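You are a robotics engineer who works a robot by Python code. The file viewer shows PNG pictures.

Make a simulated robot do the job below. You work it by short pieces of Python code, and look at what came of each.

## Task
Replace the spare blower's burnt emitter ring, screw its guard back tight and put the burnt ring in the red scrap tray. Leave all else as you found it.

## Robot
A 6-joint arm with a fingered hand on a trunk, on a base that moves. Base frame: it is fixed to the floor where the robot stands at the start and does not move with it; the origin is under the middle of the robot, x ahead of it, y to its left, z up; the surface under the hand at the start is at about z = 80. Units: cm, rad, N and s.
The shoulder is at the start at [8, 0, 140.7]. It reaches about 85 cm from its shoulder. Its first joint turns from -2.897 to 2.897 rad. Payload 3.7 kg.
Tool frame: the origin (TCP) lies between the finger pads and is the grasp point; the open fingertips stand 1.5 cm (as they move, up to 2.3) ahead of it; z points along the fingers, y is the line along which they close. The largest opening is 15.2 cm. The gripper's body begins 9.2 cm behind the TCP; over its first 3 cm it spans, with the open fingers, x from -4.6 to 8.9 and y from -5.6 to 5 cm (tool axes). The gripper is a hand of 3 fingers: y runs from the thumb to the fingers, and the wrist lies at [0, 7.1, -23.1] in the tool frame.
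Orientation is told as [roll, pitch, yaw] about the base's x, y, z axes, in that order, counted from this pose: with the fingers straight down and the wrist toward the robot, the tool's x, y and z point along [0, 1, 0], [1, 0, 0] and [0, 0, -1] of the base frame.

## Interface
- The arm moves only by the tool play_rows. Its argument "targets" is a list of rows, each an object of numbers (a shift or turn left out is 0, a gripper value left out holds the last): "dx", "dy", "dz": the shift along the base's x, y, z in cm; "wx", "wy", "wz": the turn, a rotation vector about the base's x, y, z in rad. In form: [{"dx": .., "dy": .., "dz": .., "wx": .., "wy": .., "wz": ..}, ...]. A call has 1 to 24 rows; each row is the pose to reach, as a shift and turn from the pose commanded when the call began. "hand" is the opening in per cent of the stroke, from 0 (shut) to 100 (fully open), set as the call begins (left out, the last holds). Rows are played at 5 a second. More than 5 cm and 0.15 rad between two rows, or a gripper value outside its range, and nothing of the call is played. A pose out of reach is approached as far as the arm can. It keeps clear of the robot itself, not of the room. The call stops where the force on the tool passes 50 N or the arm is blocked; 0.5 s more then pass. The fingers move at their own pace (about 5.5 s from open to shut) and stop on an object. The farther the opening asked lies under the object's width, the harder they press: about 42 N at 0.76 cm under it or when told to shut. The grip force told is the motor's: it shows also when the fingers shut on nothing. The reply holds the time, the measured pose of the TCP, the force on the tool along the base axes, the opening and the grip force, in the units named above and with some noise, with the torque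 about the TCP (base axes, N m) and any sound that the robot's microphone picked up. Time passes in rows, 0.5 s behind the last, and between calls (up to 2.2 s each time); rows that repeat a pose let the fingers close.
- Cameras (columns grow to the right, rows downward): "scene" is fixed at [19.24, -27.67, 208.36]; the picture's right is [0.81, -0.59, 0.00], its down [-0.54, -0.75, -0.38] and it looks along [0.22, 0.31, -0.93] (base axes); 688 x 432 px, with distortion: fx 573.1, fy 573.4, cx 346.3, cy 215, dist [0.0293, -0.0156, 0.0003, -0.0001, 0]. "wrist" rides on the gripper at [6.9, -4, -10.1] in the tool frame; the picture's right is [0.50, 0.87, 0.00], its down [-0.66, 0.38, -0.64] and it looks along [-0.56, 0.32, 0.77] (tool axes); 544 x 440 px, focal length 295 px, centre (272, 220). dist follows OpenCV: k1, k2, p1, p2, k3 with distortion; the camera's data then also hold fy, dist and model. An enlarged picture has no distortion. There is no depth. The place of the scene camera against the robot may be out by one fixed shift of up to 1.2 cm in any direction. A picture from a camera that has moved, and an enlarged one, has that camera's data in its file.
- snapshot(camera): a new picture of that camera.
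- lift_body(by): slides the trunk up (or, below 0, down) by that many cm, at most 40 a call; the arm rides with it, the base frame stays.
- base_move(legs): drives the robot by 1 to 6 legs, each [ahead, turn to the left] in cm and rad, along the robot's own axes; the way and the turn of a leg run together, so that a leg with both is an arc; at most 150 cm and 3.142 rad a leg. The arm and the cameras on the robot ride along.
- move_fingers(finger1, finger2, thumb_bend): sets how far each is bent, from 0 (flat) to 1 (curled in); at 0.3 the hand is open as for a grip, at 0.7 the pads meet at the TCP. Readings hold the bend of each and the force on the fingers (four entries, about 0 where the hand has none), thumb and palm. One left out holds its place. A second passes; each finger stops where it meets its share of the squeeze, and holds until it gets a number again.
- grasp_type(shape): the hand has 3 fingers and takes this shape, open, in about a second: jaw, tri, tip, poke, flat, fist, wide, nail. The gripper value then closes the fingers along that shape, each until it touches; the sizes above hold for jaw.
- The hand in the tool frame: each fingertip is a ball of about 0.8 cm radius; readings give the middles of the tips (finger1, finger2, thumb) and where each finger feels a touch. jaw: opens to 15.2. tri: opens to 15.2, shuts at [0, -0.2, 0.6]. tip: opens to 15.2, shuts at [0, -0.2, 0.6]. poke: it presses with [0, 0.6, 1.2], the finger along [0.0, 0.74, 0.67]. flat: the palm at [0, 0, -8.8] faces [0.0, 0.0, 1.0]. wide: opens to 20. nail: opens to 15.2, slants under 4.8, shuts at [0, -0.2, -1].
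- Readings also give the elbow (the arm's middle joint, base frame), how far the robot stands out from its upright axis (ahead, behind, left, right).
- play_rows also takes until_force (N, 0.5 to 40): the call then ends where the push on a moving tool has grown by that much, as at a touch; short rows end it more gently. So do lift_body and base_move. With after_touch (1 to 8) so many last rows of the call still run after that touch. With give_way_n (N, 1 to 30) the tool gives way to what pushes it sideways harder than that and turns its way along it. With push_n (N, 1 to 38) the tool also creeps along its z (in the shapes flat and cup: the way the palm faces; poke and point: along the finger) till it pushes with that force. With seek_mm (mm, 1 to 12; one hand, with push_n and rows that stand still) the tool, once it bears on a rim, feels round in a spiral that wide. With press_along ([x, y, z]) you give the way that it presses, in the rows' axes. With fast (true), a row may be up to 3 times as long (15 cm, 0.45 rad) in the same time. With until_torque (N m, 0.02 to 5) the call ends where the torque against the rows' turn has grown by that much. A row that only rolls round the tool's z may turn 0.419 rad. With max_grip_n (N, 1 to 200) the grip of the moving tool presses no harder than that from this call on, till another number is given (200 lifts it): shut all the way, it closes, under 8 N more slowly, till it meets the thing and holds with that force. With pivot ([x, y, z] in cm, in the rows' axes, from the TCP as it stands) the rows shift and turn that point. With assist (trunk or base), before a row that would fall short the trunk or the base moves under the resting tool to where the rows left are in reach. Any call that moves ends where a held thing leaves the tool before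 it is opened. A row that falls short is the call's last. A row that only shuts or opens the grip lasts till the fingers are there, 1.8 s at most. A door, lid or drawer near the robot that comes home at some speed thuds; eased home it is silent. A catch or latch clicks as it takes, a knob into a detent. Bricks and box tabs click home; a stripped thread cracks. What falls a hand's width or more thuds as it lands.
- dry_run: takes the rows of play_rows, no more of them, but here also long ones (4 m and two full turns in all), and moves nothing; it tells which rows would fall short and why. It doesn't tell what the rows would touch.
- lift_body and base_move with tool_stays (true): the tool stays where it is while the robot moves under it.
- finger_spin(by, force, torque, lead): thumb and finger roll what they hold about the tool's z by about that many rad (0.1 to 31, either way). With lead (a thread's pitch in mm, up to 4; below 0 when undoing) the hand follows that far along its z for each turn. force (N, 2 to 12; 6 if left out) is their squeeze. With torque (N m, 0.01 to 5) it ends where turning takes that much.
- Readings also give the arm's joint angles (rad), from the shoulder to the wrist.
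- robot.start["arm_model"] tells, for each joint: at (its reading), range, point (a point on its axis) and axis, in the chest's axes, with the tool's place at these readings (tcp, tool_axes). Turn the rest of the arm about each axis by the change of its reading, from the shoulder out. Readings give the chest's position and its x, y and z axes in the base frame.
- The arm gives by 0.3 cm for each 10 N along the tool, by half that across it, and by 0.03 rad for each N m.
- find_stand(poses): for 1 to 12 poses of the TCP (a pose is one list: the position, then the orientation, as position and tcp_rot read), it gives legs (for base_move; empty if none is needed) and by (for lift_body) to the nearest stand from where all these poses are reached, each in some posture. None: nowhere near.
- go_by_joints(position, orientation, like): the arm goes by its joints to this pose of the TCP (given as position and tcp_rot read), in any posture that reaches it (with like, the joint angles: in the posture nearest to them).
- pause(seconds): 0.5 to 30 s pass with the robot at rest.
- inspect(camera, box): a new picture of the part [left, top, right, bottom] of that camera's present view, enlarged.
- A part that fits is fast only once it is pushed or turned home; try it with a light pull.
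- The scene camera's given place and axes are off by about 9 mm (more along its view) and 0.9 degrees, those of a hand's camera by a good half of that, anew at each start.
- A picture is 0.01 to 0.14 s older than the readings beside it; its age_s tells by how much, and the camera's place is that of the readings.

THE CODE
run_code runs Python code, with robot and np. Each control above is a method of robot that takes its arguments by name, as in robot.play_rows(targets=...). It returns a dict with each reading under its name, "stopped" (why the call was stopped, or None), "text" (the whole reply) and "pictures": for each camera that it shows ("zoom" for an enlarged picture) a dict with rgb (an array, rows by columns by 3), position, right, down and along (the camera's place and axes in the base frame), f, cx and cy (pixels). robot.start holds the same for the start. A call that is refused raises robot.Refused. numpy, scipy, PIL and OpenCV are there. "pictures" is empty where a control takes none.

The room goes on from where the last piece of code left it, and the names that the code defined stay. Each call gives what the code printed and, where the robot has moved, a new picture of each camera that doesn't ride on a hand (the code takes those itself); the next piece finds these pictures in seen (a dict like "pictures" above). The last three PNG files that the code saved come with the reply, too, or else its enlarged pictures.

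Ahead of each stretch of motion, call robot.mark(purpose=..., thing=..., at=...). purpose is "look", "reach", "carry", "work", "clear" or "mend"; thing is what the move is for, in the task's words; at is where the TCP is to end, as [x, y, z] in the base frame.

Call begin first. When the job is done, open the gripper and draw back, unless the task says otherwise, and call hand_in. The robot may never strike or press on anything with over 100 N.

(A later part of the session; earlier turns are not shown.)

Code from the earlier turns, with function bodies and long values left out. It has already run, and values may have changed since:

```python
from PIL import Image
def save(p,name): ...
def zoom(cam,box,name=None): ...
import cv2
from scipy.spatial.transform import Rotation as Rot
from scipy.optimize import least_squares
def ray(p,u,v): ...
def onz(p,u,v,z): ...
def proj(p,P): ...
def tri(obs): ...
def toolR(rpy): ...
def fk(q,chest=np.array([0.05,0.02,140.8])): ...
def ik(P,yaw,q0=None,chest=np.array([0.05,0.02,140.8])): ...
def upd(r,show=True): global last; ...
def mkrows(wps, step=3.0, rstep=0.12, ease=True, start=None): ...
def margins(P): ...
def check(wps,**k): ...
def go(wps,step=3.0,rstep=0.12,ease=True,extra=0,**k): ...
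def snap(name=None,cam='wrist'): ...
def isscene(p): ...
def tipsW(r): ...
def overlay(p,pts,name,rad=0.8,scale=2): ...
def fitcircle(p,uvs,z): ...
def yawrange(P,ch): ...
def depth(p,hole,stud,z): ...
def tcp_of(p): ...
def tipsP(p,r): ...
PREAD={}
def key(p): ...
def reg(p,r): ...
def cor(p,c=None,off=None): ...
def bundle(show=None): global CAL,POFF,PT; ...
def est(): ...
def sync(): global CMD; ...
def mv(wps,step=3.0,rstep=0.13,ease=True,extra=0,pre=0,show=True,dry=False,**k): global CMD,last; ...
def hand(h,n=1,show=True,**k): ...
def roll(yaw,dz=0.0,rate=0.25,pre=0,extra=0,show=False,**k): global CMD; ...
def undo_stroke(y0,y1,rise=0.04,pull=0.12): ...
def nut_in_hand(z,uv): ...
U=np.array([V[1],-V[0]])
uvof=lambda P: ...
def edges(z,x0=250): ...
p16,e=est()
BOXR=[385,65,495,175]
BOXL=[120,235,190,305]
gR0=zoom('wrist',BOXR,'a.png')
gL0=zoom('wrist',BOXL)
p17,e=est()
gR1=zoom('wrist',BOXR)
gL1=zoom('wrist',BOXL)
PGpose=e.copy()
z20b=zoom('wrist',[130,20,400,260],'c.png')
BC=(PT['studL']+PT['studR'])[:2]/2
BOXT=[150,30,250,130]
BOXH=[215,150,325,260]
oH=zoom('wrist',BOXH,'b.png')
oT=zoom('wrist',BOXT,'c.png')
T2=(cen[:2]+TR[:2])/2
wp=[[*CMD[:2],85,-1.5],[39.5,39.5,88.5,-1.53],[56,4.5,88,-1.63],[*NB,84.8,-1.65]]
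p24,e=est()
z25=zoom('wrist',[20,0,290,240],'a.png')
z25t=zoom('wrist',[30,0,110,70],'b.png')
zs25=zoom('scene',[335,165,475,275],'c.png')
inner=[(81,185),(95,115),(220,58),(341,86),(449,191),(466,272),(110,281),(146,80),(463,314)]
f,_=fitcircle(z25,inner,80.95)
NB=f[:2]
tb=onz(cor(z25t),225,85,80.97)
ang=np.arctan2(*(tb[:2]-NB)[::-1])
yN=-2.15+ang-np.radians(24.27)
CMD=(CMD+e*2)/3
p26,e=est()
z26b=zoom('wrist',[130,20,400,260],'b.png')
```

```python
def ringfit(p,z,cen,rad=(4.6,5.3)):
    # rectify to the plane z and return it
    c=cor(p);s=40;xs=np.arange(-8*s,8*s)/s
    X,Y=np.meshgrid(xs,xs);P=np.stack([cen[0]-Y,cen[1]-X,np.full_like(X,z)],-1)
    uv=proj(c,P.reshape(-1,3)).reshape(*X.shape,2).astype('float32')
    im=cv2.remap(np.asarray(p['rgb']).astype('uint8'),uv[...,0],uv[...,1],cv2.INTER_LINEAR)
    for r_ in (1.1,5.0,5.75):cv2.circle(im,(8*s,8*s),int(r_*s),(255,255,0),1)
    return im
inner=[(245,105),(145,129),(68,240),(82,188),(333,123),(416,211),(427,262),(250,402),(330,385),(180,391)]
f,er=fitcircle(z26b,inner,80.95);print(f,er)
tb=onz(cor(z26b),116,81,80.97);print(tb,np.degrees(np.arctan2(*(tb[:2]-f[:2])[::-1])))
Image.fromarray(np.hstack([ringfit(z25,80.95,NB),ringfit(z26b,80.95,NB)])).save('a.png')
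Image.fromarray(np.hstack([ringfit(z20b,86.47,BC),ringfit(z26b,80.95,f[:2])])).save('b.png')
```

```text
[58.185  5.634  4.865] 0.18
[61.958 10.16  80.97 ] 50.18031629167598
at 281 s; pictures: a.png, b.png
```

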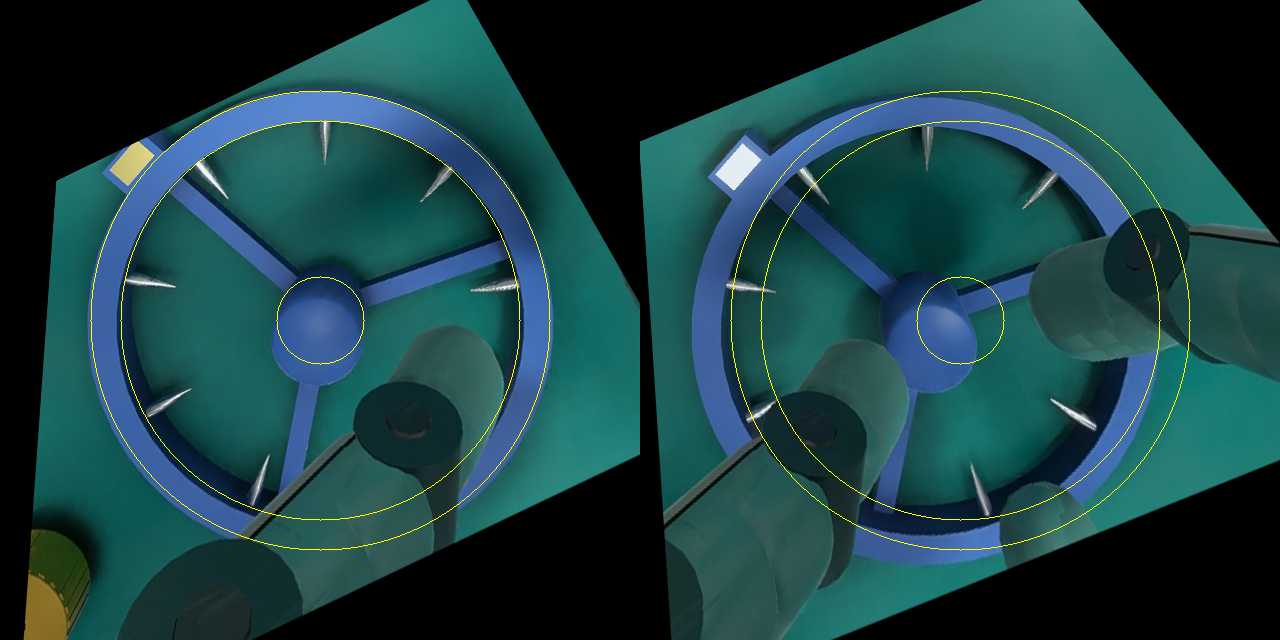

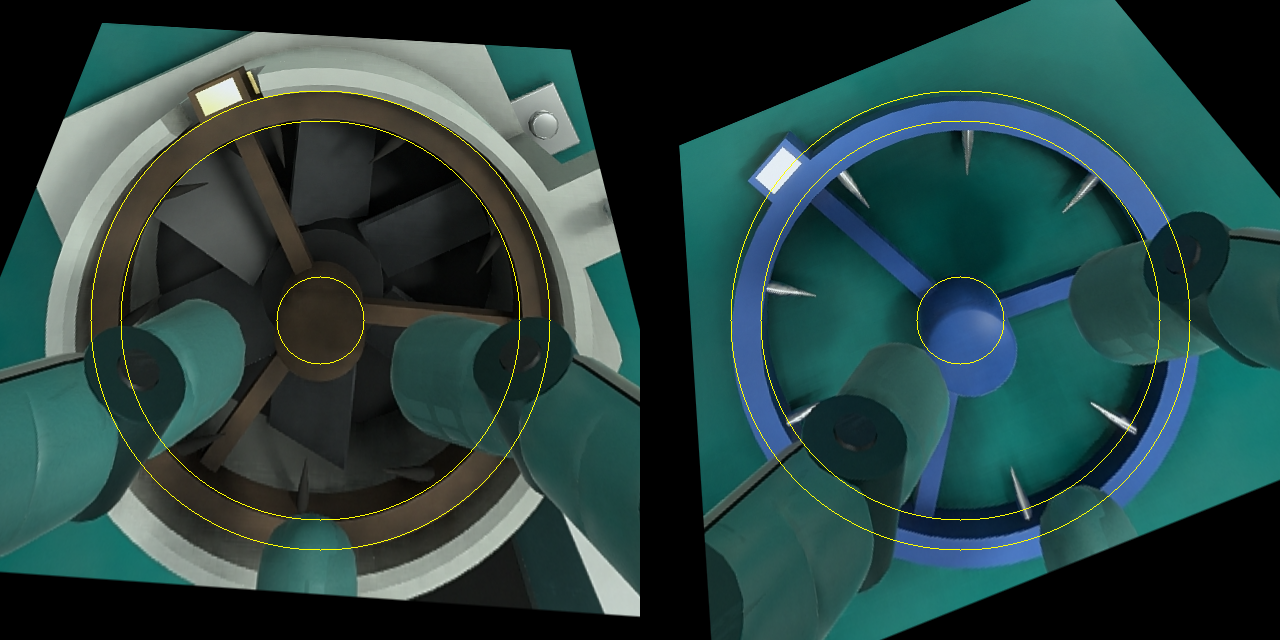

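```python
upd(robot.pause(seconds=1.0))
p27,e=est();print(e);z27b=zoom('wrist',[130,20,400,260])
NB=np.array([57.86,5.53])
Image.fromarray(np.hstack([ringfit(z26b,80.95,NB),ringfit(z27b,80.95,NB)])).save('a.png')
print(cv2.phaseCorrelate(np.asarray(z26b['rgb'])[:250,:,2].astype('float32'),np.asarray(z27b['rgb'])[:250,:,2].astype('float32')))
```

```text
t 281.8 pos [58.01, 4.63, 84.37] rot [-0.005, -0.003, -1.702] F [0.1, -0.1, -0.6] T [0.02, -0.01, 0.03] gap 3.59 gf 0.1 ff [0.0, 0.0, 0.0, 0.0, 0.0, 0.1] stopped None
  tips [[2.24, 1.33, 0.59], [-2.35, 1.33, 0.55], [0.0, -2.53, 0.62]] q [0.045, 0.639, 0.0, 0.932, 0.695, -1.518, 1.641] chest [-0.06, -0.02, 136.19]
  | mean force: [0.12, 0.17, 0.12]
[58.068  4.652 84.385 -0.005 -0.004 -1.701]
((-0.971507440928292, -0.46635210228616586), 0.9580714172787137)
at 282 s; pictures: scene, a.png
```

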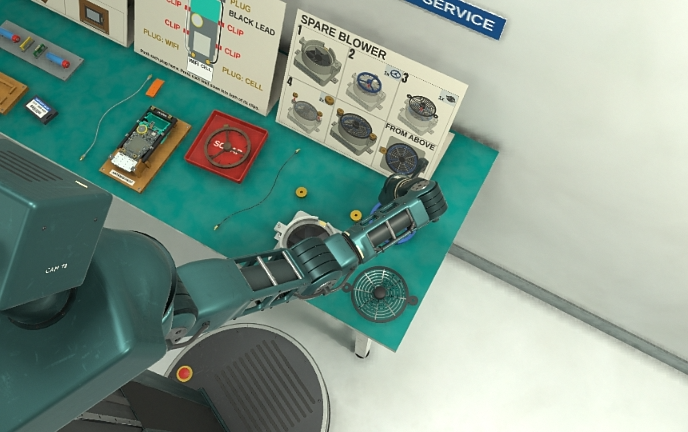

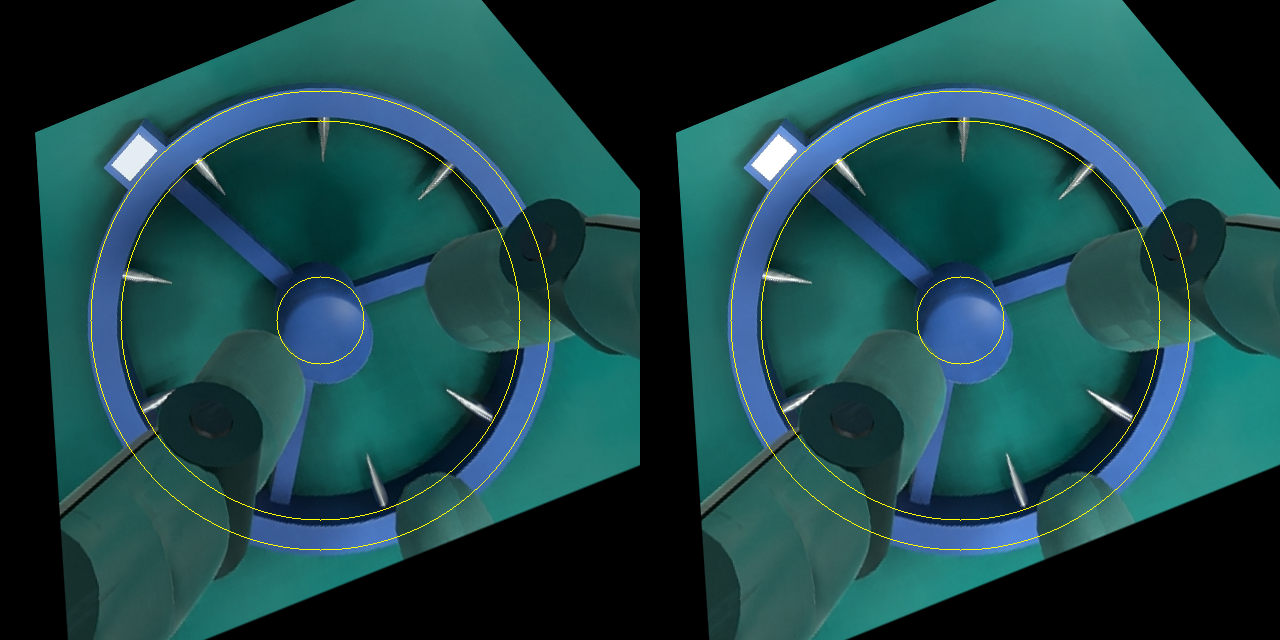

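```python
NB=np.array([57.93,5.56]);yN=-1.724
CMD=(CMD+e*2)/3
robot.mark(purpose='reach',thing="new emitter ring, by its hub",at=[57.93,5.56,81.7])
r=mv([[*NB,83.5,yN],[*NB,81.7,yN]],step=0.6,until_force=3)
p28,e=est();print(e);save(p28,'a.png');zoom('wrist',BOXH,'b.png')
```

```text
t 283.6 pos [57.99, 5.53, 81.61] rot [-0.006, -0.003, -1.724] F [0.6, -0.2, 0.0] T [0.0, 0.0, 0.0] gap 3.59 gf 0.2 ff [0.0, 0.1, 0.0, 0.1, 0.0, 0.0] stopped None
  tips [[2.24, 1.33, 0.59], [-2.35, 1.33, 0.55], [0.0, -2.53, 0.62]] q [0.03, 0.649, 0.0, 0.808, 0.702, -1.408, 1.595] chest [-0.06, -0.02, 136.19]
  | joints allow a turn about the tool's z of: [1.222, -0.349]
[57.973  5.54  81.686 -0.005 -0.003 -1.723]
at 284 s; pictures: scene, a.png, b.png
```

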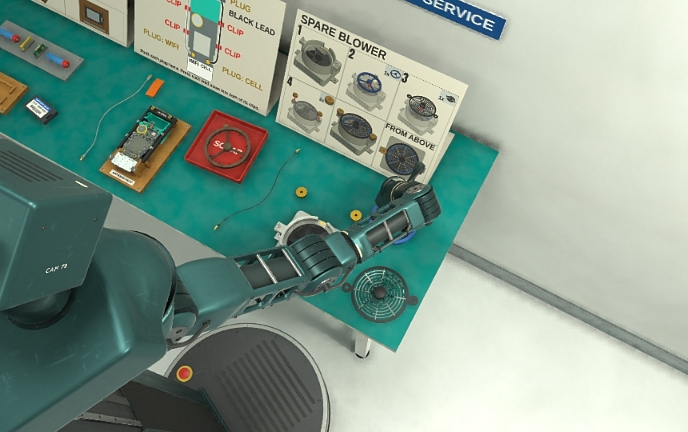

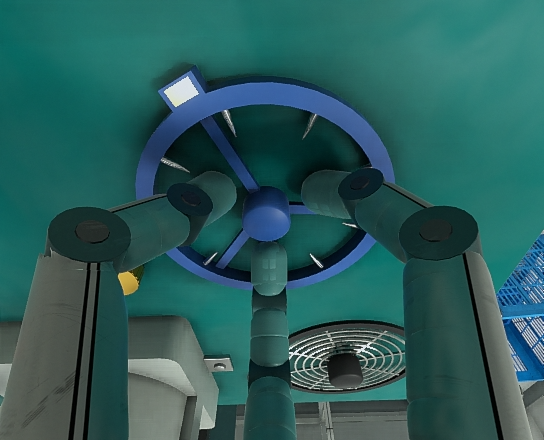

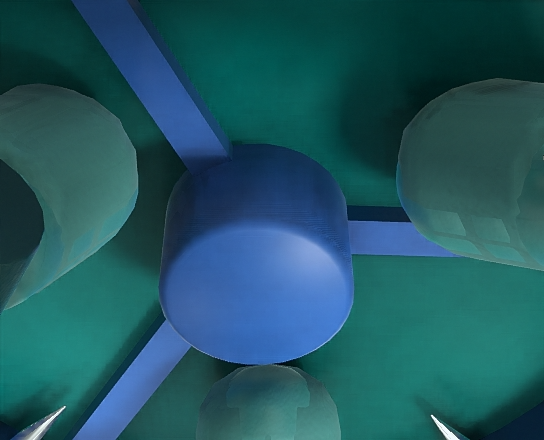

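```python
r=hand(0,2,max_grip_n=12)
assert 1.5<r['finger_gap']<2.3
nT0=zoom('wrist',BOXT)
robot.mark(purpose='carry',thing="new emitter ring, into the blower",at=[float(BC[0]),float(BC[1]),87.2])
wp=[[*NB,85,yN],[54.5,6.5,91.3,-1.82],[41,10.1,92.6,-2.1],[*BC,91.5,-2.15],[*BC,89.5,-2.15]]
mv(wp,step=2.5,dry=True)
r=mv(wp,step=2.5)
p29,e=est();print(e);save(p29,'a.png');nH=zoom('wrist',BOXH);nT=zoom('wrist',BOXT)
Image.fromarray(np.vstack([np.hstack([oH['rgb'],oT['rgb']]),np.hstack([nH['rgb'],nT['rgb']])]).astype('uint8')).save('b.png')
```

```text
t 285.1 pos [58.03, 5.61, 81.57] rot [-0.006, -0.004, -1.724] F [0.2, 0.5, 0.2] T [0.01, 0.0, 0.01] gap 1.79 gf 12.5 ff [10.4, 9.9, 0.0, 0.0, 10.2, 0.0] stopped None
  tips [[1.34, 0.79, 0.62], [-1.5, 0.94, 0.44], [-0.02, -1.51, 0.55]] q [0.03, 0.648, 0.0, 0.81, 0.7, -1.408, 1.595] chest [-0.07, -0.01, 136.18]
  | mean force: [-0.01, 0.27, 0.25]
  | touch: [[0.92, 0.6, 0.54], [-1.0, 0.74, 0.5], [-0.03, -0.92, 0.56]]
  | joints allow a turn about the tool's z of: [1.222, -0.349]
14 rows; margins [0.55, 0.47, 0.4, 0.34, 0.29, 0.28, 0.27, 0.27, 0.27, 0.28, 0.29, 0.31, 0.37, 0.4]
every row is in reach
fingertips at the last pose, as now bent (base frame): [[38.3, 9.6, 88.9], [35.8, 11.2, 88.9], [38.4, 12.3, 88.8]]
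t 288.9 pos [37.78, 11.08, 89.51] rot [-0.005, 0.003, -2.155] F [-0.6, -0.2, -0.5] T [0.0, -0.03, 0.0] gap 1.78 gf 12.3 ff [10.3, 9.8, 0.0, 0.0, 9.8, 0.0] stopped None
  tips [[1.34, 0.79, 0.62], [-1.5, 0.94, 0.44], [-0.02, -1.51, 0.55]] q [-0.19, -0.04, 0.0, 2.154, 0.482, -1.583, 2.485] chest [-0.06, -0.01, 136.19]
  | touch: [[0.93, 0.58, 0.53], [-0.92, 0.69, 0.5], [0.02, -0.93, 0.58]]
  | joints allow a turn about the tool's z of: [0.524, -0.698]
[37.819 11.022 89.563 -0.005  0.002 -2.154]
at 289 s; pictures: scene, a.png, b.png
```

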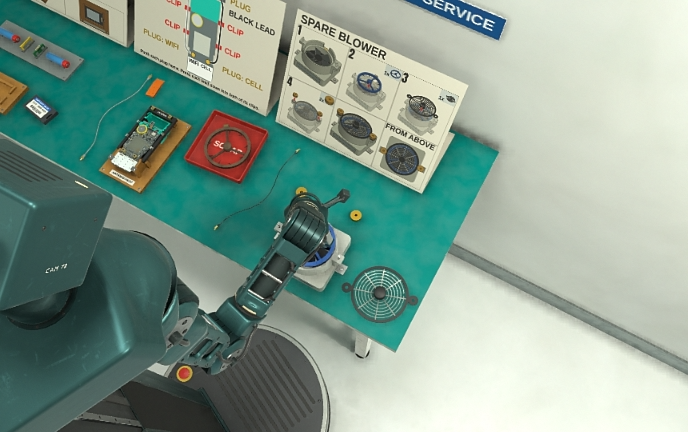

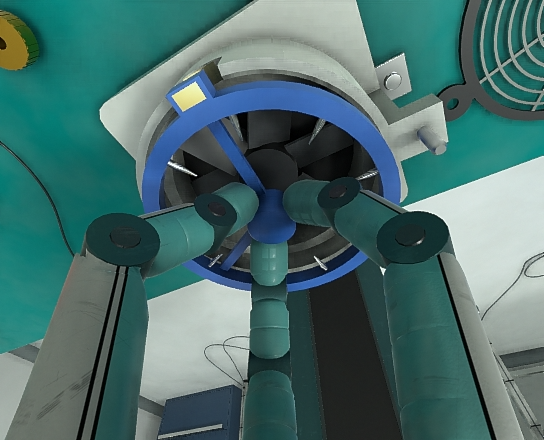

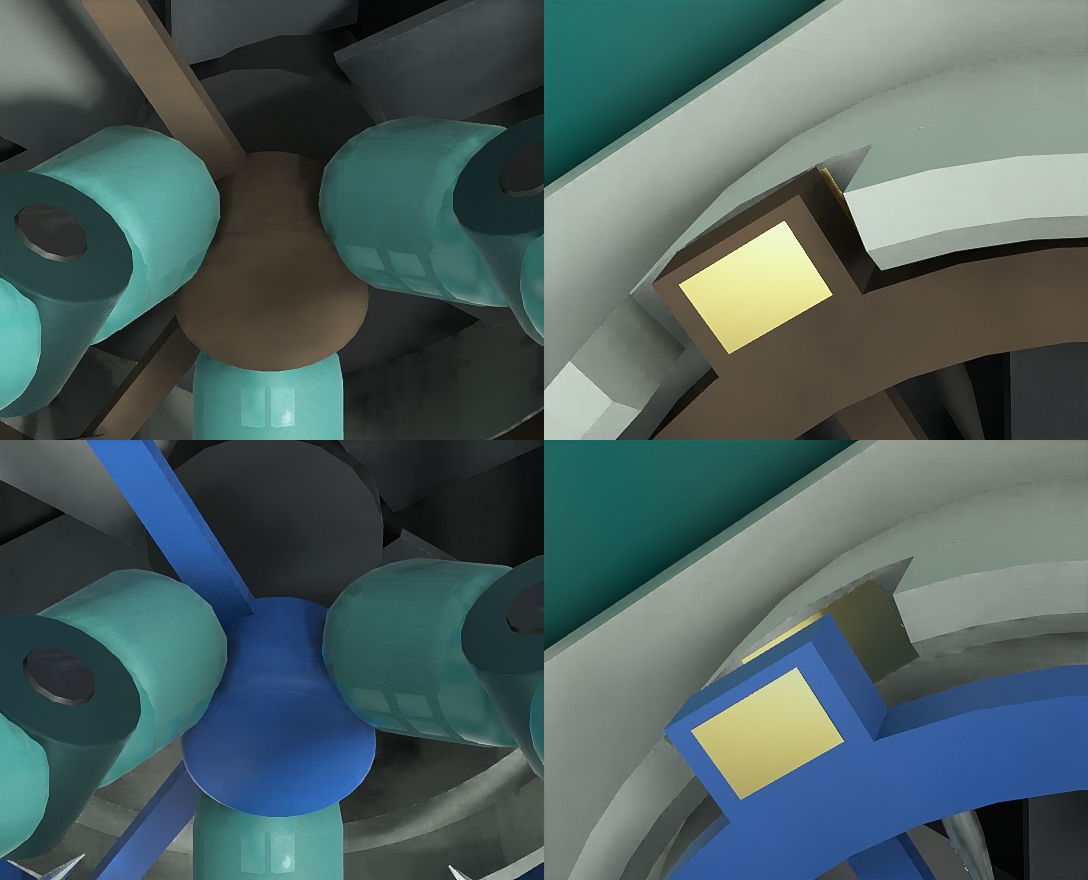

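```python
CMD=e.copy()
tg=np.array([37.52,11.11])
r=mv([[*tg,89.0,-2.15]],step=0.3,until_force=3,extra=1)
p,e=est();print(e)
if not r['stopped']:
    CMD=(CMD+e)/2
    r=mv([[*tg,88.7,-2.15],[*tg,86.7,-2.15]],step=0.2,until_force=3)
p30,e=est();print(e);save(p30,'a.png');nH=zoom('wrist',BOXH);nT=zoom('wrist',BOXT)
Image.fromarray(np.vstack([np.hstack([oH['rgb'],oT['rgb']]),np.hstack([nH['rgb'],nT['rgb']])]).astype('uint8')).save('b.png')
```

```text
t 290.2 pos [37.41, 11.29, 88.88] rot [0.001, 0.002, -2.154] F [0.3, 0.2, -0.9] T [0.05, 0.05, 0.01] gap 1.79 gf 12.1 ff [10.3, 10.0, 0.0, 0.0, 10.0, 0.0] stopped None
  tips [[1.34, 0.79, 0.62], [-1.5, 0.94, 0.44], [-0.02, -1.51, 0.55]] q [-0.206, -0.058, 0.0, 2.152, 0.468, -1.555, 2.484] chest [-0.07, -0.01, 136.19]
  | touch: [[0.89, 0.65, 0.58], [-1.0, 0.75, 0.51], [0.02, -0.88, 0.63]]
  | joints allow a turn about the tool's z of: [0.349, -0.698]
[37.447 11.259 88.943  0.002  0.001 -2.153]
t 292.1 pos [37.44, 11.09, 88.11] rot [0.001, 0.0, -2.154] F [0.6, 0.1, -0.1] T [0.0, -0.02, -0.02] gap 1.84 gf 12.6 ff [10.7, 12.3, 0.0, 0.0, 10.6, 0.0] stopped stopped in row 7: the force on the tool changed by as much as was asked; the commanded pose now lies on the row's line, as far along as the tool got
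  tips [[1.34, 0.79, 0.62], [-1.5, 0.94, 0.44], [-0.02, -1.51, 0.55]] q [-0.202, -0.065, 0.0, 2.129, 0.469, -1.531, 2.466] chest [-0.06, -0.01, 136.18]
  | touch: [[0.9, 0.57, 0.42], [-1.09, 0.64, 0.67], [0.0, -0.93, 0.56]]
  | joints allow a turn about the tool's z of: [0.524, -0.873]
  | stopped in row 7: the force on the tool changed by as much as was asked; the commanded pose now lies on the row's line, as far along as the tool got
[37.444 11.098 88.095  0.002 -0.    -2.154]
at 292 s; pictures: scene, a.png, b.png
```

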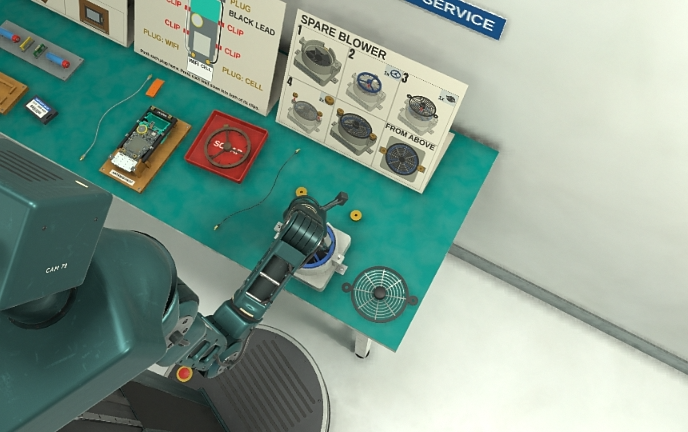

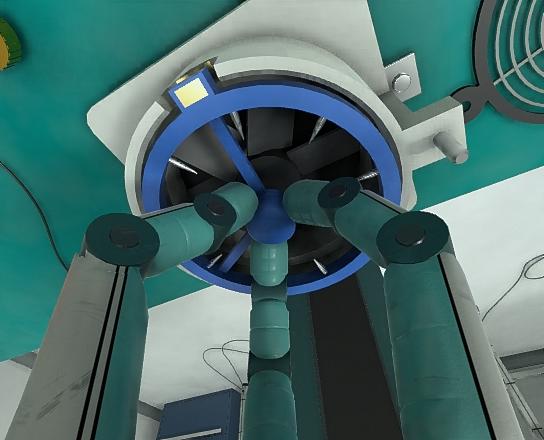

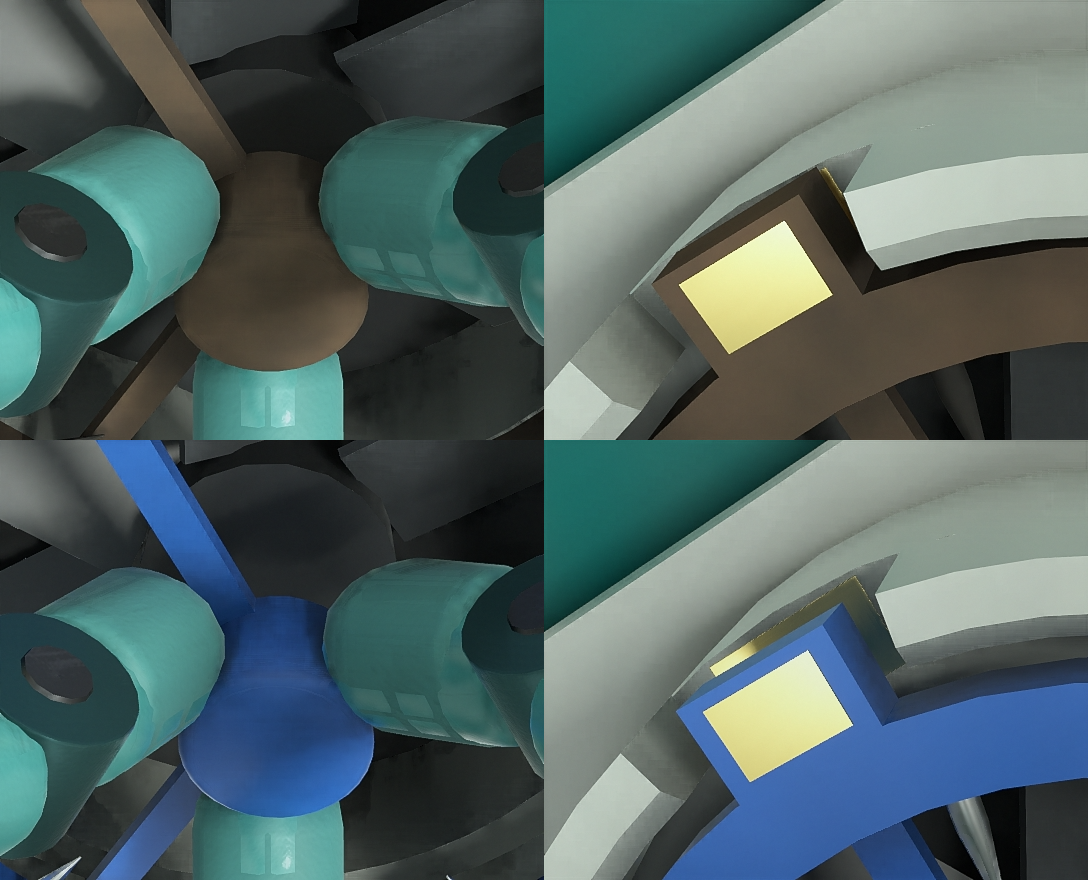

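```python
z30=zoom('wrist',[110,45,430,305],'a.png')
z30b=zoom('wrist',[170,220,380,320],'b.png')
def draw(p,circs,name,scale=2,off=None):
    im=cv2.resize(np.asarray(p['rgb']).astype('uint8'),None,fx=scale,fy=scale,interpolation=cv2.INTER_CUBIC);c=cor(p,off=off)
    t=np.linspace(0,6.2832,120)
    for (x,y,z_,r_),col in circs:
        uv=proj(c,np.stack([x+r_*np.cos(t),y+r_*np.sin(t),t*0+z_],-1))*scale
        cv2.polylines(im,[(uv*16).round().astype('int32')],True,col,1,cv2.LINE_AA,4)
    Image.fromarray(im).save(name)
draw(z30,[((*BC,87.25,6.45),(255,0,0)),((*BC,87.25,6.05),(255,0,0))],'c.png')
```

```text
at 292 s; pictures: a.png, b.png, c.png
```

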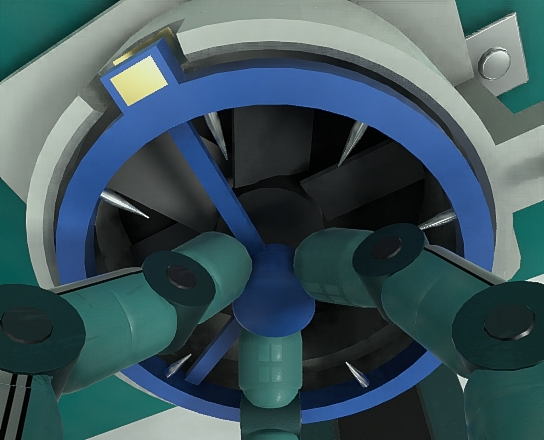

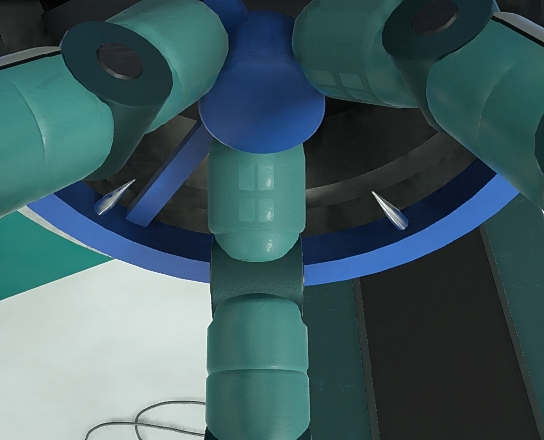

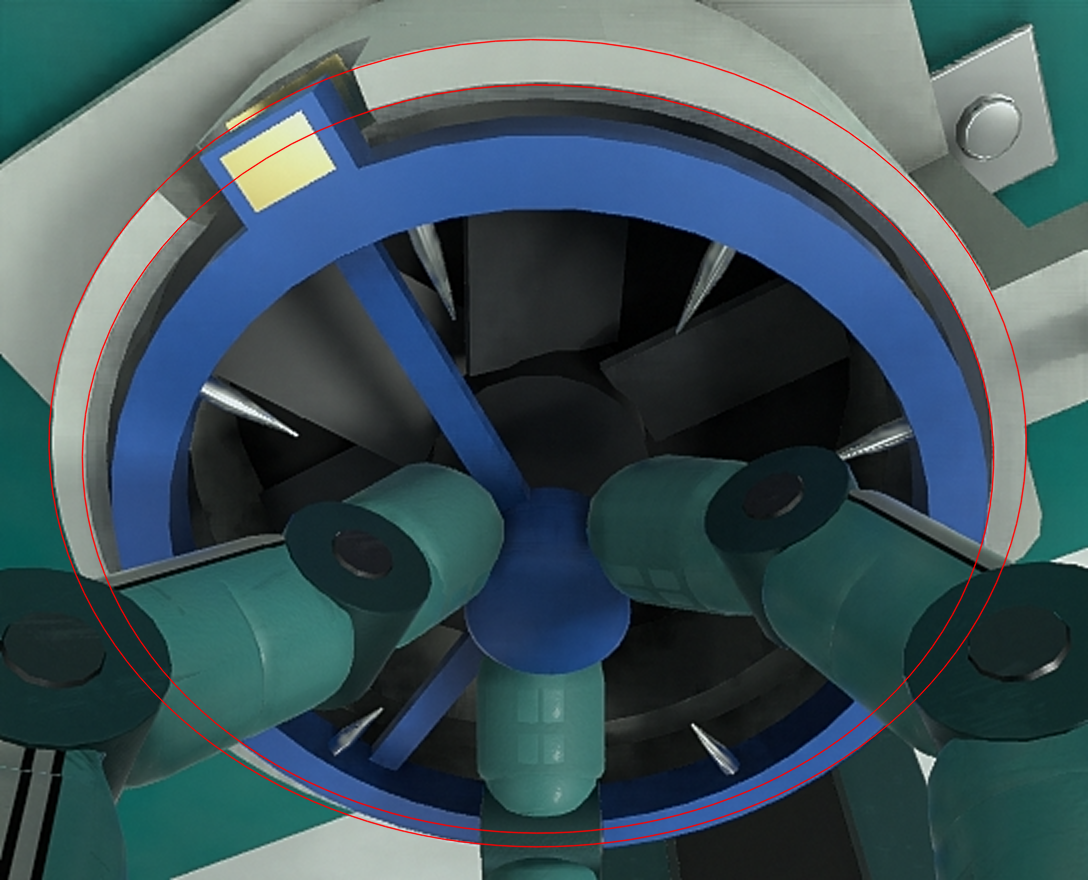

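```python
def fit3(p,groups,x0):
    c=cor(p)
    def f(x):
        n=np.array([x[3],x[4],1.]);n/=np.linalg.norm(n);r=[]
        for R_,uvs in groups:
            for u,v in uvs:
                o,d=ray(c,u,v);P=o+d*((x[:3]-o)@n)/(d@n);r.append(np.linalg.norm(P-x[:3])-R_)
        return r
    s=least_squares(f,np.r_[x0,0,0],loss='soft_l1',f_scale=.03);return s.x,np.round(s.fun,2)
o_=np.array([(110,485),(150,345),(245,232),(360,167),(560,136),(800,192),(985,490),(860,745),(700,832),(605,848),(245,742)])/2
i_=np.array([(170,490),(337,262),(560,210),(850,325),(928,490)])/2
print(fit3(z30,[(5.75,o_),(5.0,i_)],[*BC,87.5]),BC)
```

```text
(array([37.368, 10.954, 87.636,  0.027,  0.015]), array([ 0.03, -0.01,  0.  , -0.  , -0.04,  0.04, -0.05, -0.03,  0.06,
        0.  , -0.09,  0.04, -0.01, -0.01,  0.04,  0.02])) [37.456 11.078]
at 292 s; pictures: none, as the robot has not moved
```

```python
tg=CMD[:2]+[0.13,0.15]
r=mv([[*tg,88.1,-2.15],[*tg,86.7,-2.15]],step=0.2,until_force=4)
p31,e=est();print(e);save(p31,'a.png');nH=zoom('wrist',BOXH);nT=zoom('wrist',BOXT)
Image.fromarray(np.vstack([np.hstack([oH['rgb'],oT['rgb']]),np.hstack([nH['rgb'],nT['rgb']])]).astype('uint8')).save('b.png')
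```

```text
t 294.7 pos [37.58, 11.27, 86.89] rot [0.003, -0.001, -2.146] F [0.2, 0.6, -0.2] T [0.0, 0.01, -0.03] gap 1.84 gf 12.4 ff [10.9, 12.0, 0.0, 0.0, 10.8, 0.1] stopped stopped in row 9: the force on the tool changed by as much as was asked; the commanded pose now lies on the row's line, as far along as the tool got
  tips [[1.34, 0.79, 0.62], [-1.5, 0.94, 0.44], [-0.02, -1.51, 0.55]] q [-0.206, -0.072, 0.0, 2.087, 0.473, -1.489, 2.44] chest [-0.08, -0.02, 136.18]
  | touch: [[0.92, 0.61, 0.5], [-0.97, 0.61, 0.45], [-0.01, -0.91, 0.68]]
  | joints allow a turn about the tool's z of: [0.524, -0.873]
  | stopped in row 9: the force on the tool changed by as much as was asked; the commanded pose now lies on the row's line, as far along as the tool got
[37.551 11.31  86.935  0.003 -0.001 -2.145]
at 295 s; pictures: scene, a.png, b.png
```

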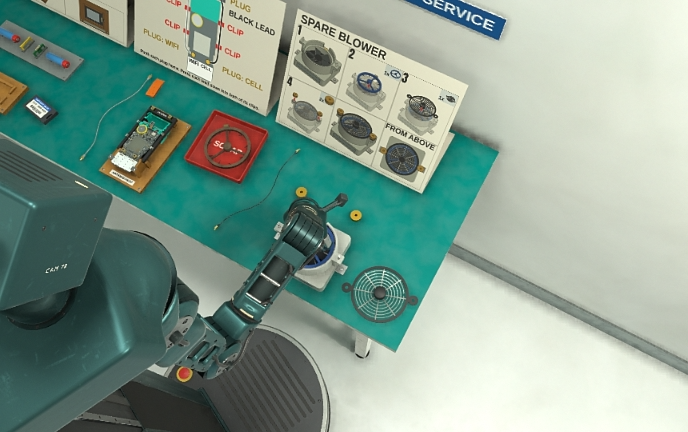

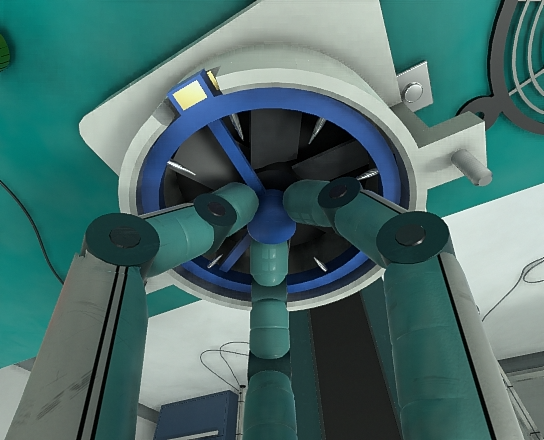

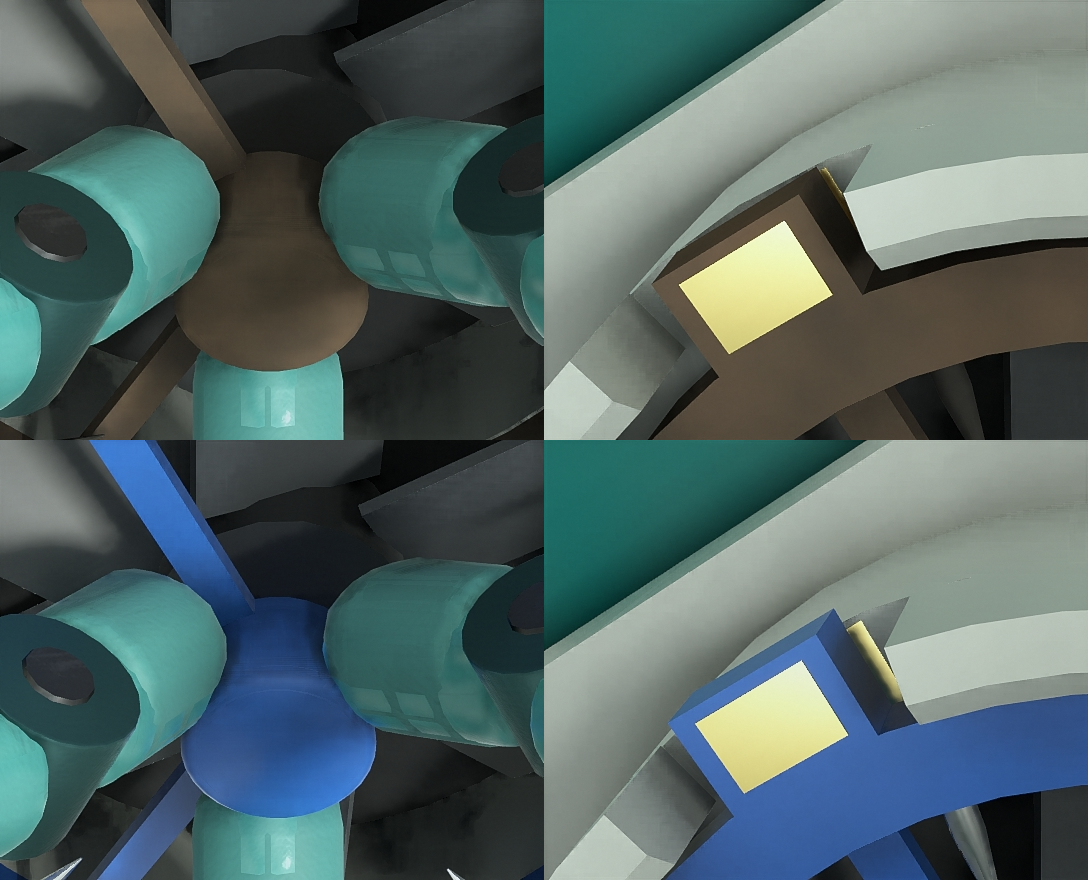

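```python
robot.mark(purpose='clear',thing="new emitter ring",at=[float(tg[0]),float(tg[1]),91])
hand(25,show=False)
z32=zoom('wrist',[110,45,430,315],'a.png')
robot.mark(purpose='reach',thing="guard, by its centre knob",at=[float(PGpose[0]),float(PGpose[1]),81.9])
gp=PGpose[:2]+[0,0.04]
wp=[[*CMD[:2],90,-2.15],[38.7,8.3,92.3,-2.12],[43.2,-3.5,91.6,-1.98],[*gp,87.5,-1.9],[*gp,84.6,-1.9]]
mv(wp,step=2.8,dry=True)
r=mv(wp,step=2.8)
p33,e=est();print(e);save(p33,'b.png')
zn=zoom('scene',[268,205,352,280],'c.png')
```

```text
12 rows; margins [0.45, 0.38, 0.29, 0.24, 0.2, 0.15, 0.12, 0.08, 0.07, 0.09, 0.16, 0.19]
every row is in reach
fingertips at the last pose, as now bent (base frame): [[46.1, -8.5, 83.9], [41.8, -7.0, 83.9], [45.2, -3.9, 83.9]]
t 298.8 pos [44.35, -6.55, 84.51] rot [0.001, 0.002, -1.903] F [0.7, 0.2, 1.0] T [-0.01, 0.01, -0.01] gap 3.89 gf 0.0 ff [0.0, 0.0, 0.0, 0.0, 0.0, 0.1] stopped None
  tips [[2.4, 1.45, 0.57], [-2.34, 1.33, 0.59], [0.02, -2.69, 0.51]] q [0.372, 0.208, 0.0, 1.655, 0.724, -1.817, 1.733] chest [-0.06, -0.04, 136.19]
  | joints allow a turn about the tool's z of: [1.222, -0.349]
[44.335 -6.537 84.594  0.     0.001 -1.902]
at 299 s; pictures: scene, a.png, b.png, c.png
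```

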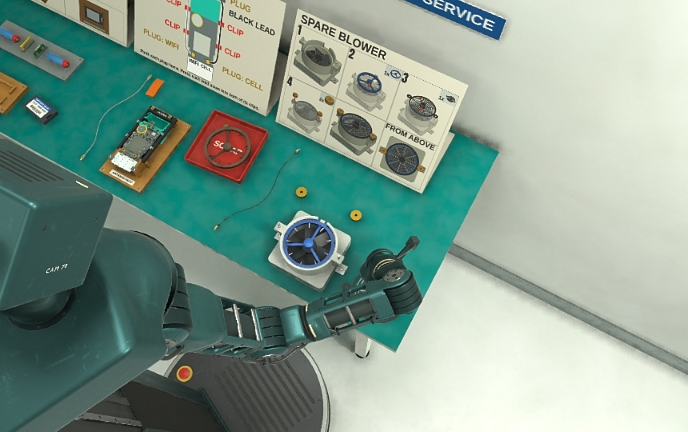

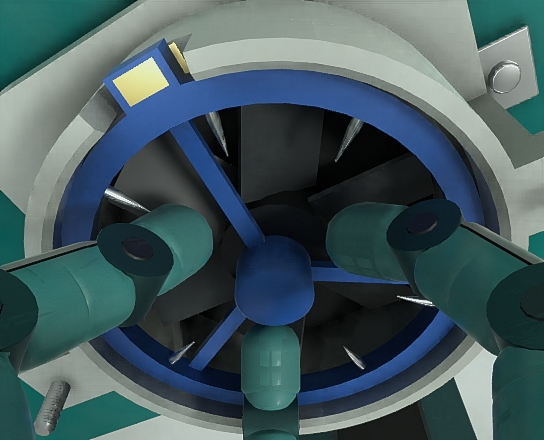

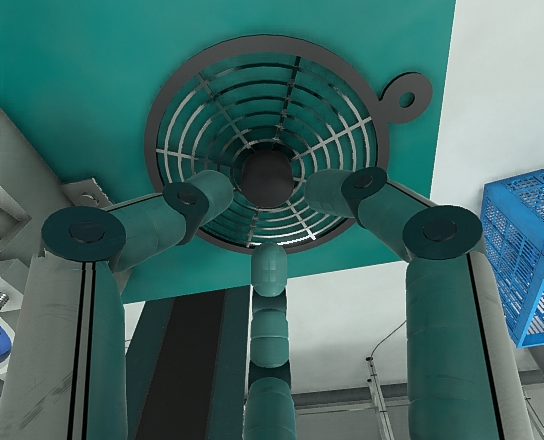

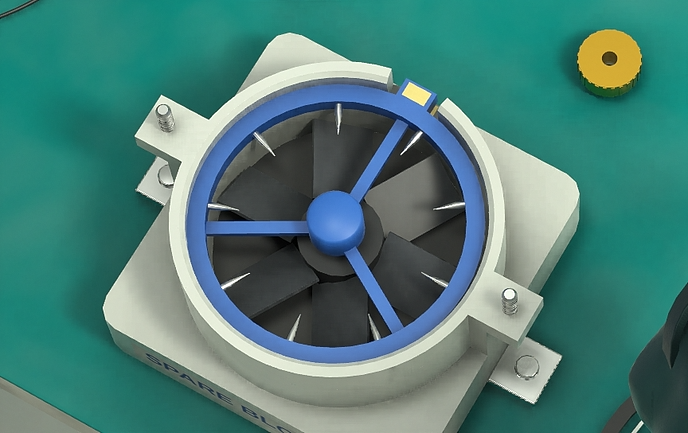

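```python
CMD=(CMD+2*e)/3
r=mv([[*gp,81.88,-1.9]],step=0.7,until_force=3)
p,e=est();print(e)
r=hand(0,2,max_grip_n=12)
assert 2.1<r['finger_gap']<2.8
robot.mark(purpose='carry',thing="guard, back onto the blower's studs",at=[float(BC[0]),float(BC[1]),88.9])
upd(robot.lift_body(by=11),show=False);sync();print(CMD)
r=mv([[38.3,9,92.8,-2.17],[*BC,92.2,-2.2],[*BC,91.2,-2.2]],step=2.3,extra=1)
p34,e=est();print(e);save(p34,'a.png');gR4=zoom('wrist',BOXR);gL4=zoom('wrist',BOXL)
Image.fromarray(np.vstack([np.hstack([gL1['rgb'],gR1['rgb']]),np.hstack([gL4['rgb'],gR4['rgb']])]).astype('uint8')).save('b.png')
```

```text
t 300.8 pos [44.4, -6.38, 81.98] rot [0.001, 0.002, -1.903] F [-1.0, -0.2, 1.8] T [0.0, 0.05, 0.01] gap 3.85 gf 0.1 ff [0.0, 1.6, 0.0, 0.1, 0.0, 0.1] stopped stopped in row 5: the force on the tool changed by as much as was asked; the commanded pose now lies on the row's line, as far along as the tool got
  tips [[2.29, 1.33, 0.66], [-2.34, 1.33, 0.59], [0.02, -2.69, 0.51]] q [0.367, 0.201, 0.0, 1.56, 0.71, -1.738, 1.669] chest [-0.1, -0.02, 136.19]
  | touch: [-, [-2.25, 1.39, 1.66], -]
  | joints allow a turn about the tool's z of: [1.222, -0.524]
  | stopped in row 5: the force on the tool changed by as much as was asked; the commanded pose now lies on the row's line, as far along as the tool got
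[44.476 -6.411 81.937  0.001  0.002 -1.903]
t 302.5 pos [44.42, -6.49, 81.8] rot [0.001, 0.002, -1.903] F [0.3, 0.2, 0.5] T [0.0, 0.02, 0.04] gap 2.57 gf 10.0 ff [6.7, 8.0, 0.1, 0.0, 7.5, 0.0] stopped None
  tips [[1.75, 1.14, 0.5], [-1.7, 1.02, 0.58], [0.0, -1.84, 0.63]] q [0.368, 0.201, 0.0, 1.559, 0.71, -1.738, 1.667] chest [-0.07, -0.02, 136.18]
  | mean force: [-0.33, -0.06, 1.05]
  | touch: [[1.18, 0.72, 0.49], [-1.14, 0.72, 0.6], [0.1, -1.39, 0.6]]
  | joints allow a turn about the tool's z of: [1.222, -0.524]
[44.499 -6.484 92.89   0.001  0.002 -1.902]
t 306.8 pos [37.37, 11.16, 90.97] rot [-0.004, -0.004, -2.194] F [-0.5, -0.3, 0.7] T [0.03, -0.01, 0.02] gap 2.53 gf 12.3 ff [9.5, 10.3, 0.0, 0.1, 10.9, 0.0] stopped None
  tips [[1.75, 1.14, 0.5], [-1.7, 1.02, 0.58], [0.03, -1.92, 0.49]] q [-0.215, -0.113, 0.0, 1.866, 0.471, -1.237, 2.372] chest [0.04, 0.16, 147.07]
  | touch: [[1.25, 0.66, 0.52], [-1.25, 0.62, 0.59], [0.04, -1.28, 0.58]]
  | joints allow a turn about the tool's z of: [0.349, -1.222]
[37.367 11.164 90.999 -0.004 -0.005 -2.194]
at 307 s; pictures: scene, a.png, b.png
```

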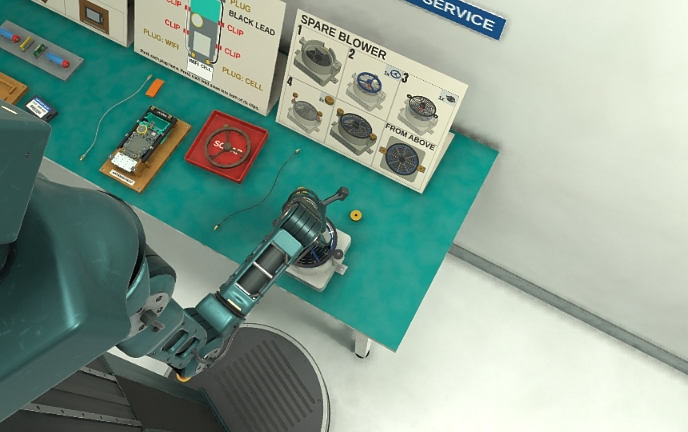

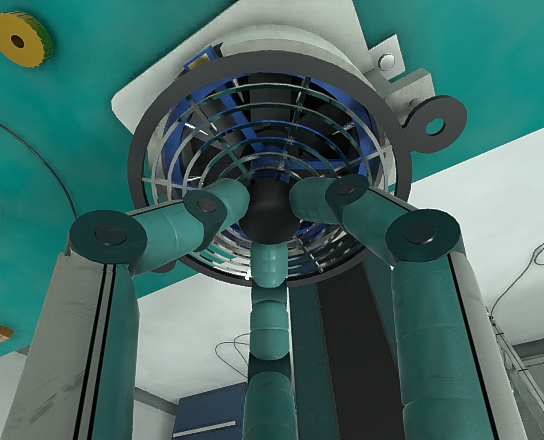

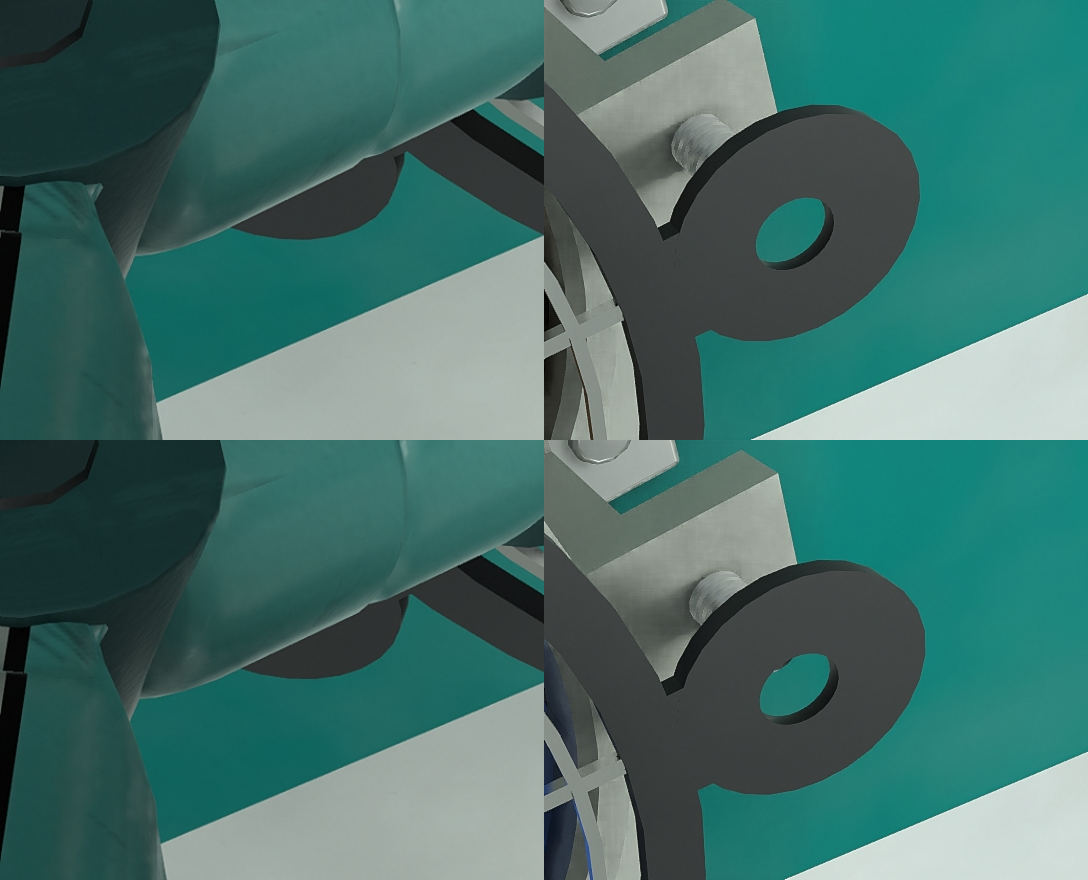

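```python
from scipy.ndimage import map_coordinates
ZG=87.55
# reference: guard seated, seen in p16 / gR0 / gL0 (camera fixed to the hand)
cr=cor(p16);cR=cor(gR0);cL=cor(gL0)
feat=[(cR,(250.5,233.5),(255,249)),(cR,(119,241),(122,255)),(cR,(152,337),(153,350)),(cR,(80,318),(81,331)),(cL,(404,153),(408,155))]
F3=[onz(c,*a,ZG) for c,a,b in feat];print(F3[0],PT['studR'])
def rimedge(p,ang):
    rr=np.linspace(6.2,7.1,91);P=np.stack([BC[0]+rr*np.cos(ang),BC[1]+rr*np.sin(ang),rr*0+ZG],-1);uv=proj(cr,P)
    g=map_coordinates(np.asarray(p['rgb'])[...,1].astype(float),[uv[:,1],uv[:,0]],order=1)
    d=np.maximum(np.convolve(np.gradient(g),np.ones(7),'same'),0);i=d.argmax();sl=slice(max(0,i-6),i+7)
    return (rr[sl]*d[sl]).sum()/d[sl].sum()
angs=np.radians([-40,-25,-10,0,10,45,60,75,85,135,145,160,195,210,225,262,272])
RE=[(a,rimedge(p17,a),rimedge(p34,a)) for a in angs];print(np.array(RE)[:,1:].T)
C0=np.r_[BC,ZG]
def tr(x,P):return C0+Rot.from_rotvec(x[3:]).apply(P-C0)+x[:3]
def f(x):
    r=[]
    for (c,a,b),P in zip(feat,F3):r+=list((proj(c,tr(x,P))-b)/1.0)
    for a,r0_,r1_ in RE:
        P=tr(x,C0+[r0_*np.cos(a),r0_*np.sin(a),0]);Q=onz(cr,*proj(cr,P),ZG);r.append((np.linalg.norm(Q-C0)-r1_)/.02)
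    return np.r_[r,x[:3]/.2,x[3:]/.03]
s=least_squares(f,np.zeros(6),loss='soft_l1');print(s.x,np.round(s.fun,1))
gx=s.x
# holes in the camera's frame, then in the world at the present camera pose
hR=F3[0];hL=2*np.r_[BC+(hR[:2]-PT['studR'][:2]),ZG]-hR
def now(P,p,off=None):
    c=cor(p,off=off);A0=np.array([cr['right'],cr['down'],cr['along']]);A1=np.array([c['right'],c['down'],c['along']])
    return c['position']+A1.T@(A0@(P-cr['position']))
print('R',now(tr(gx,hR),p34)-hR,'L',now(tr(gx,hL),p34)-hL)
zoom('wrist',[350,20,460,130],'a.png');zoom('wrist',[90,60,170,140],'b.png')
```

```text
[40.592  4.131 87.55 ] [40.621  4.104 88.962]
[[6.503 6.528 6.551 6.557 6.93  6.531 6.527 6.538 6.541 6.617 6.654 6.638
  6.852 6.574 6.865 6.998 6.537]
 [6.419 6.427 6.457 6.439 6.82  6.484 6.519 6.551 6.578 6.567 6.567 6.619
  6.502 6.499 6.862 6.974 6.552]]
[-0.089  0.002  0.036  0.    -0.028 -0.001] [-1.4 -0.9 -0.1  0.5  0.6 -0.4  0.9  0.  -0.4 -0.6  0.3 -0.5 -1.7 -0.6
 -0.3  0.1  0.1  0.3 -0.5  0.3  0.8 -3.9 12.   0.1 -2.3  2.  -0.  -0.4
  0.   0.2  0.  -0.9 -0. ]
R [-0.027  0.03   2.181] L [-0.139 -0.023  1.988]
at 307 s; pictures: a.png, b.png
```

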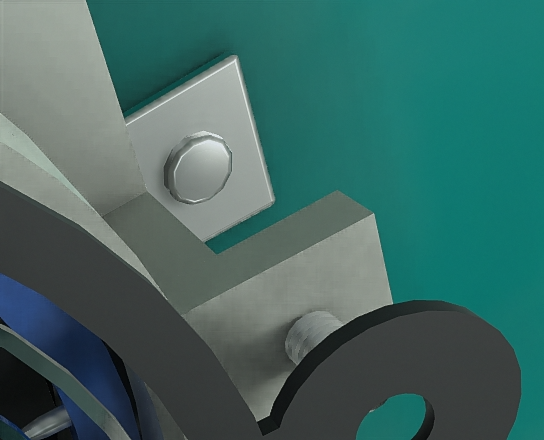

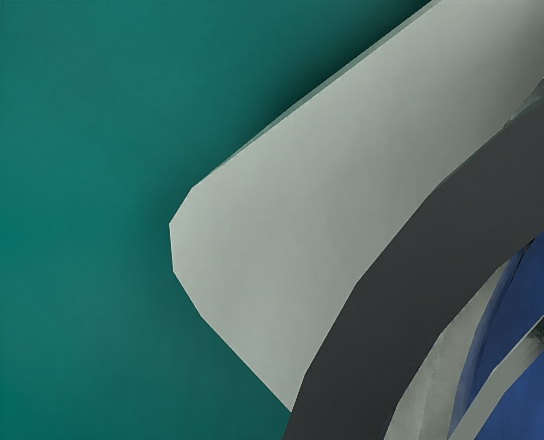

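```python
za=zoom('wrist',[350,20,460,130]);zb2=zoom('wrist',[90,60,170,140])
LM=[(onz(cR,318,85,87.25),za,(374,214)),(onz(cR,103,25,80.9),za,(202,167)),(onz(cR,182,60,80.5),za,(275,203)),(onz(cr,95.5,114,83.1),zb2,(169,224))]
def f(o):
    return np.r_[np.concatenate([(proj(cor(p,off=o),P)-uv)/(p['f']*.0012) for P,p,uv in LM]),(o-PREAD[key(p34)])/.1]
s=least_squares(f,np.zeros(3));print(s.x,PREAD[key(p34)],s.fun)
dR=now(tr(gx,hR),p34,s.x)-hR;dL=now(tr(gx,hL),p34,s.x)-hL;print(dR,dL)
dc=(dR+dL)[:2]/2;dyaw=((dR-dL)[:2]@U)/15.3;print(dc,dyaw)
```

```text
[ 0.002  0.061 -0.008] [ 0.003 -0.004 -0.029] [ 0.633 -0.183 -0.201  3.068 -0.346  1.484 -0.486 -3.987 -0.006  0.652
  0.208]
[-0.028  0.095  2.202] [-0.14   0.042  2.009]
[-0.084  0.069] 0.00808813084559581
at 307 s; pictures: 308_zoom.png, 309_zoom.png
```

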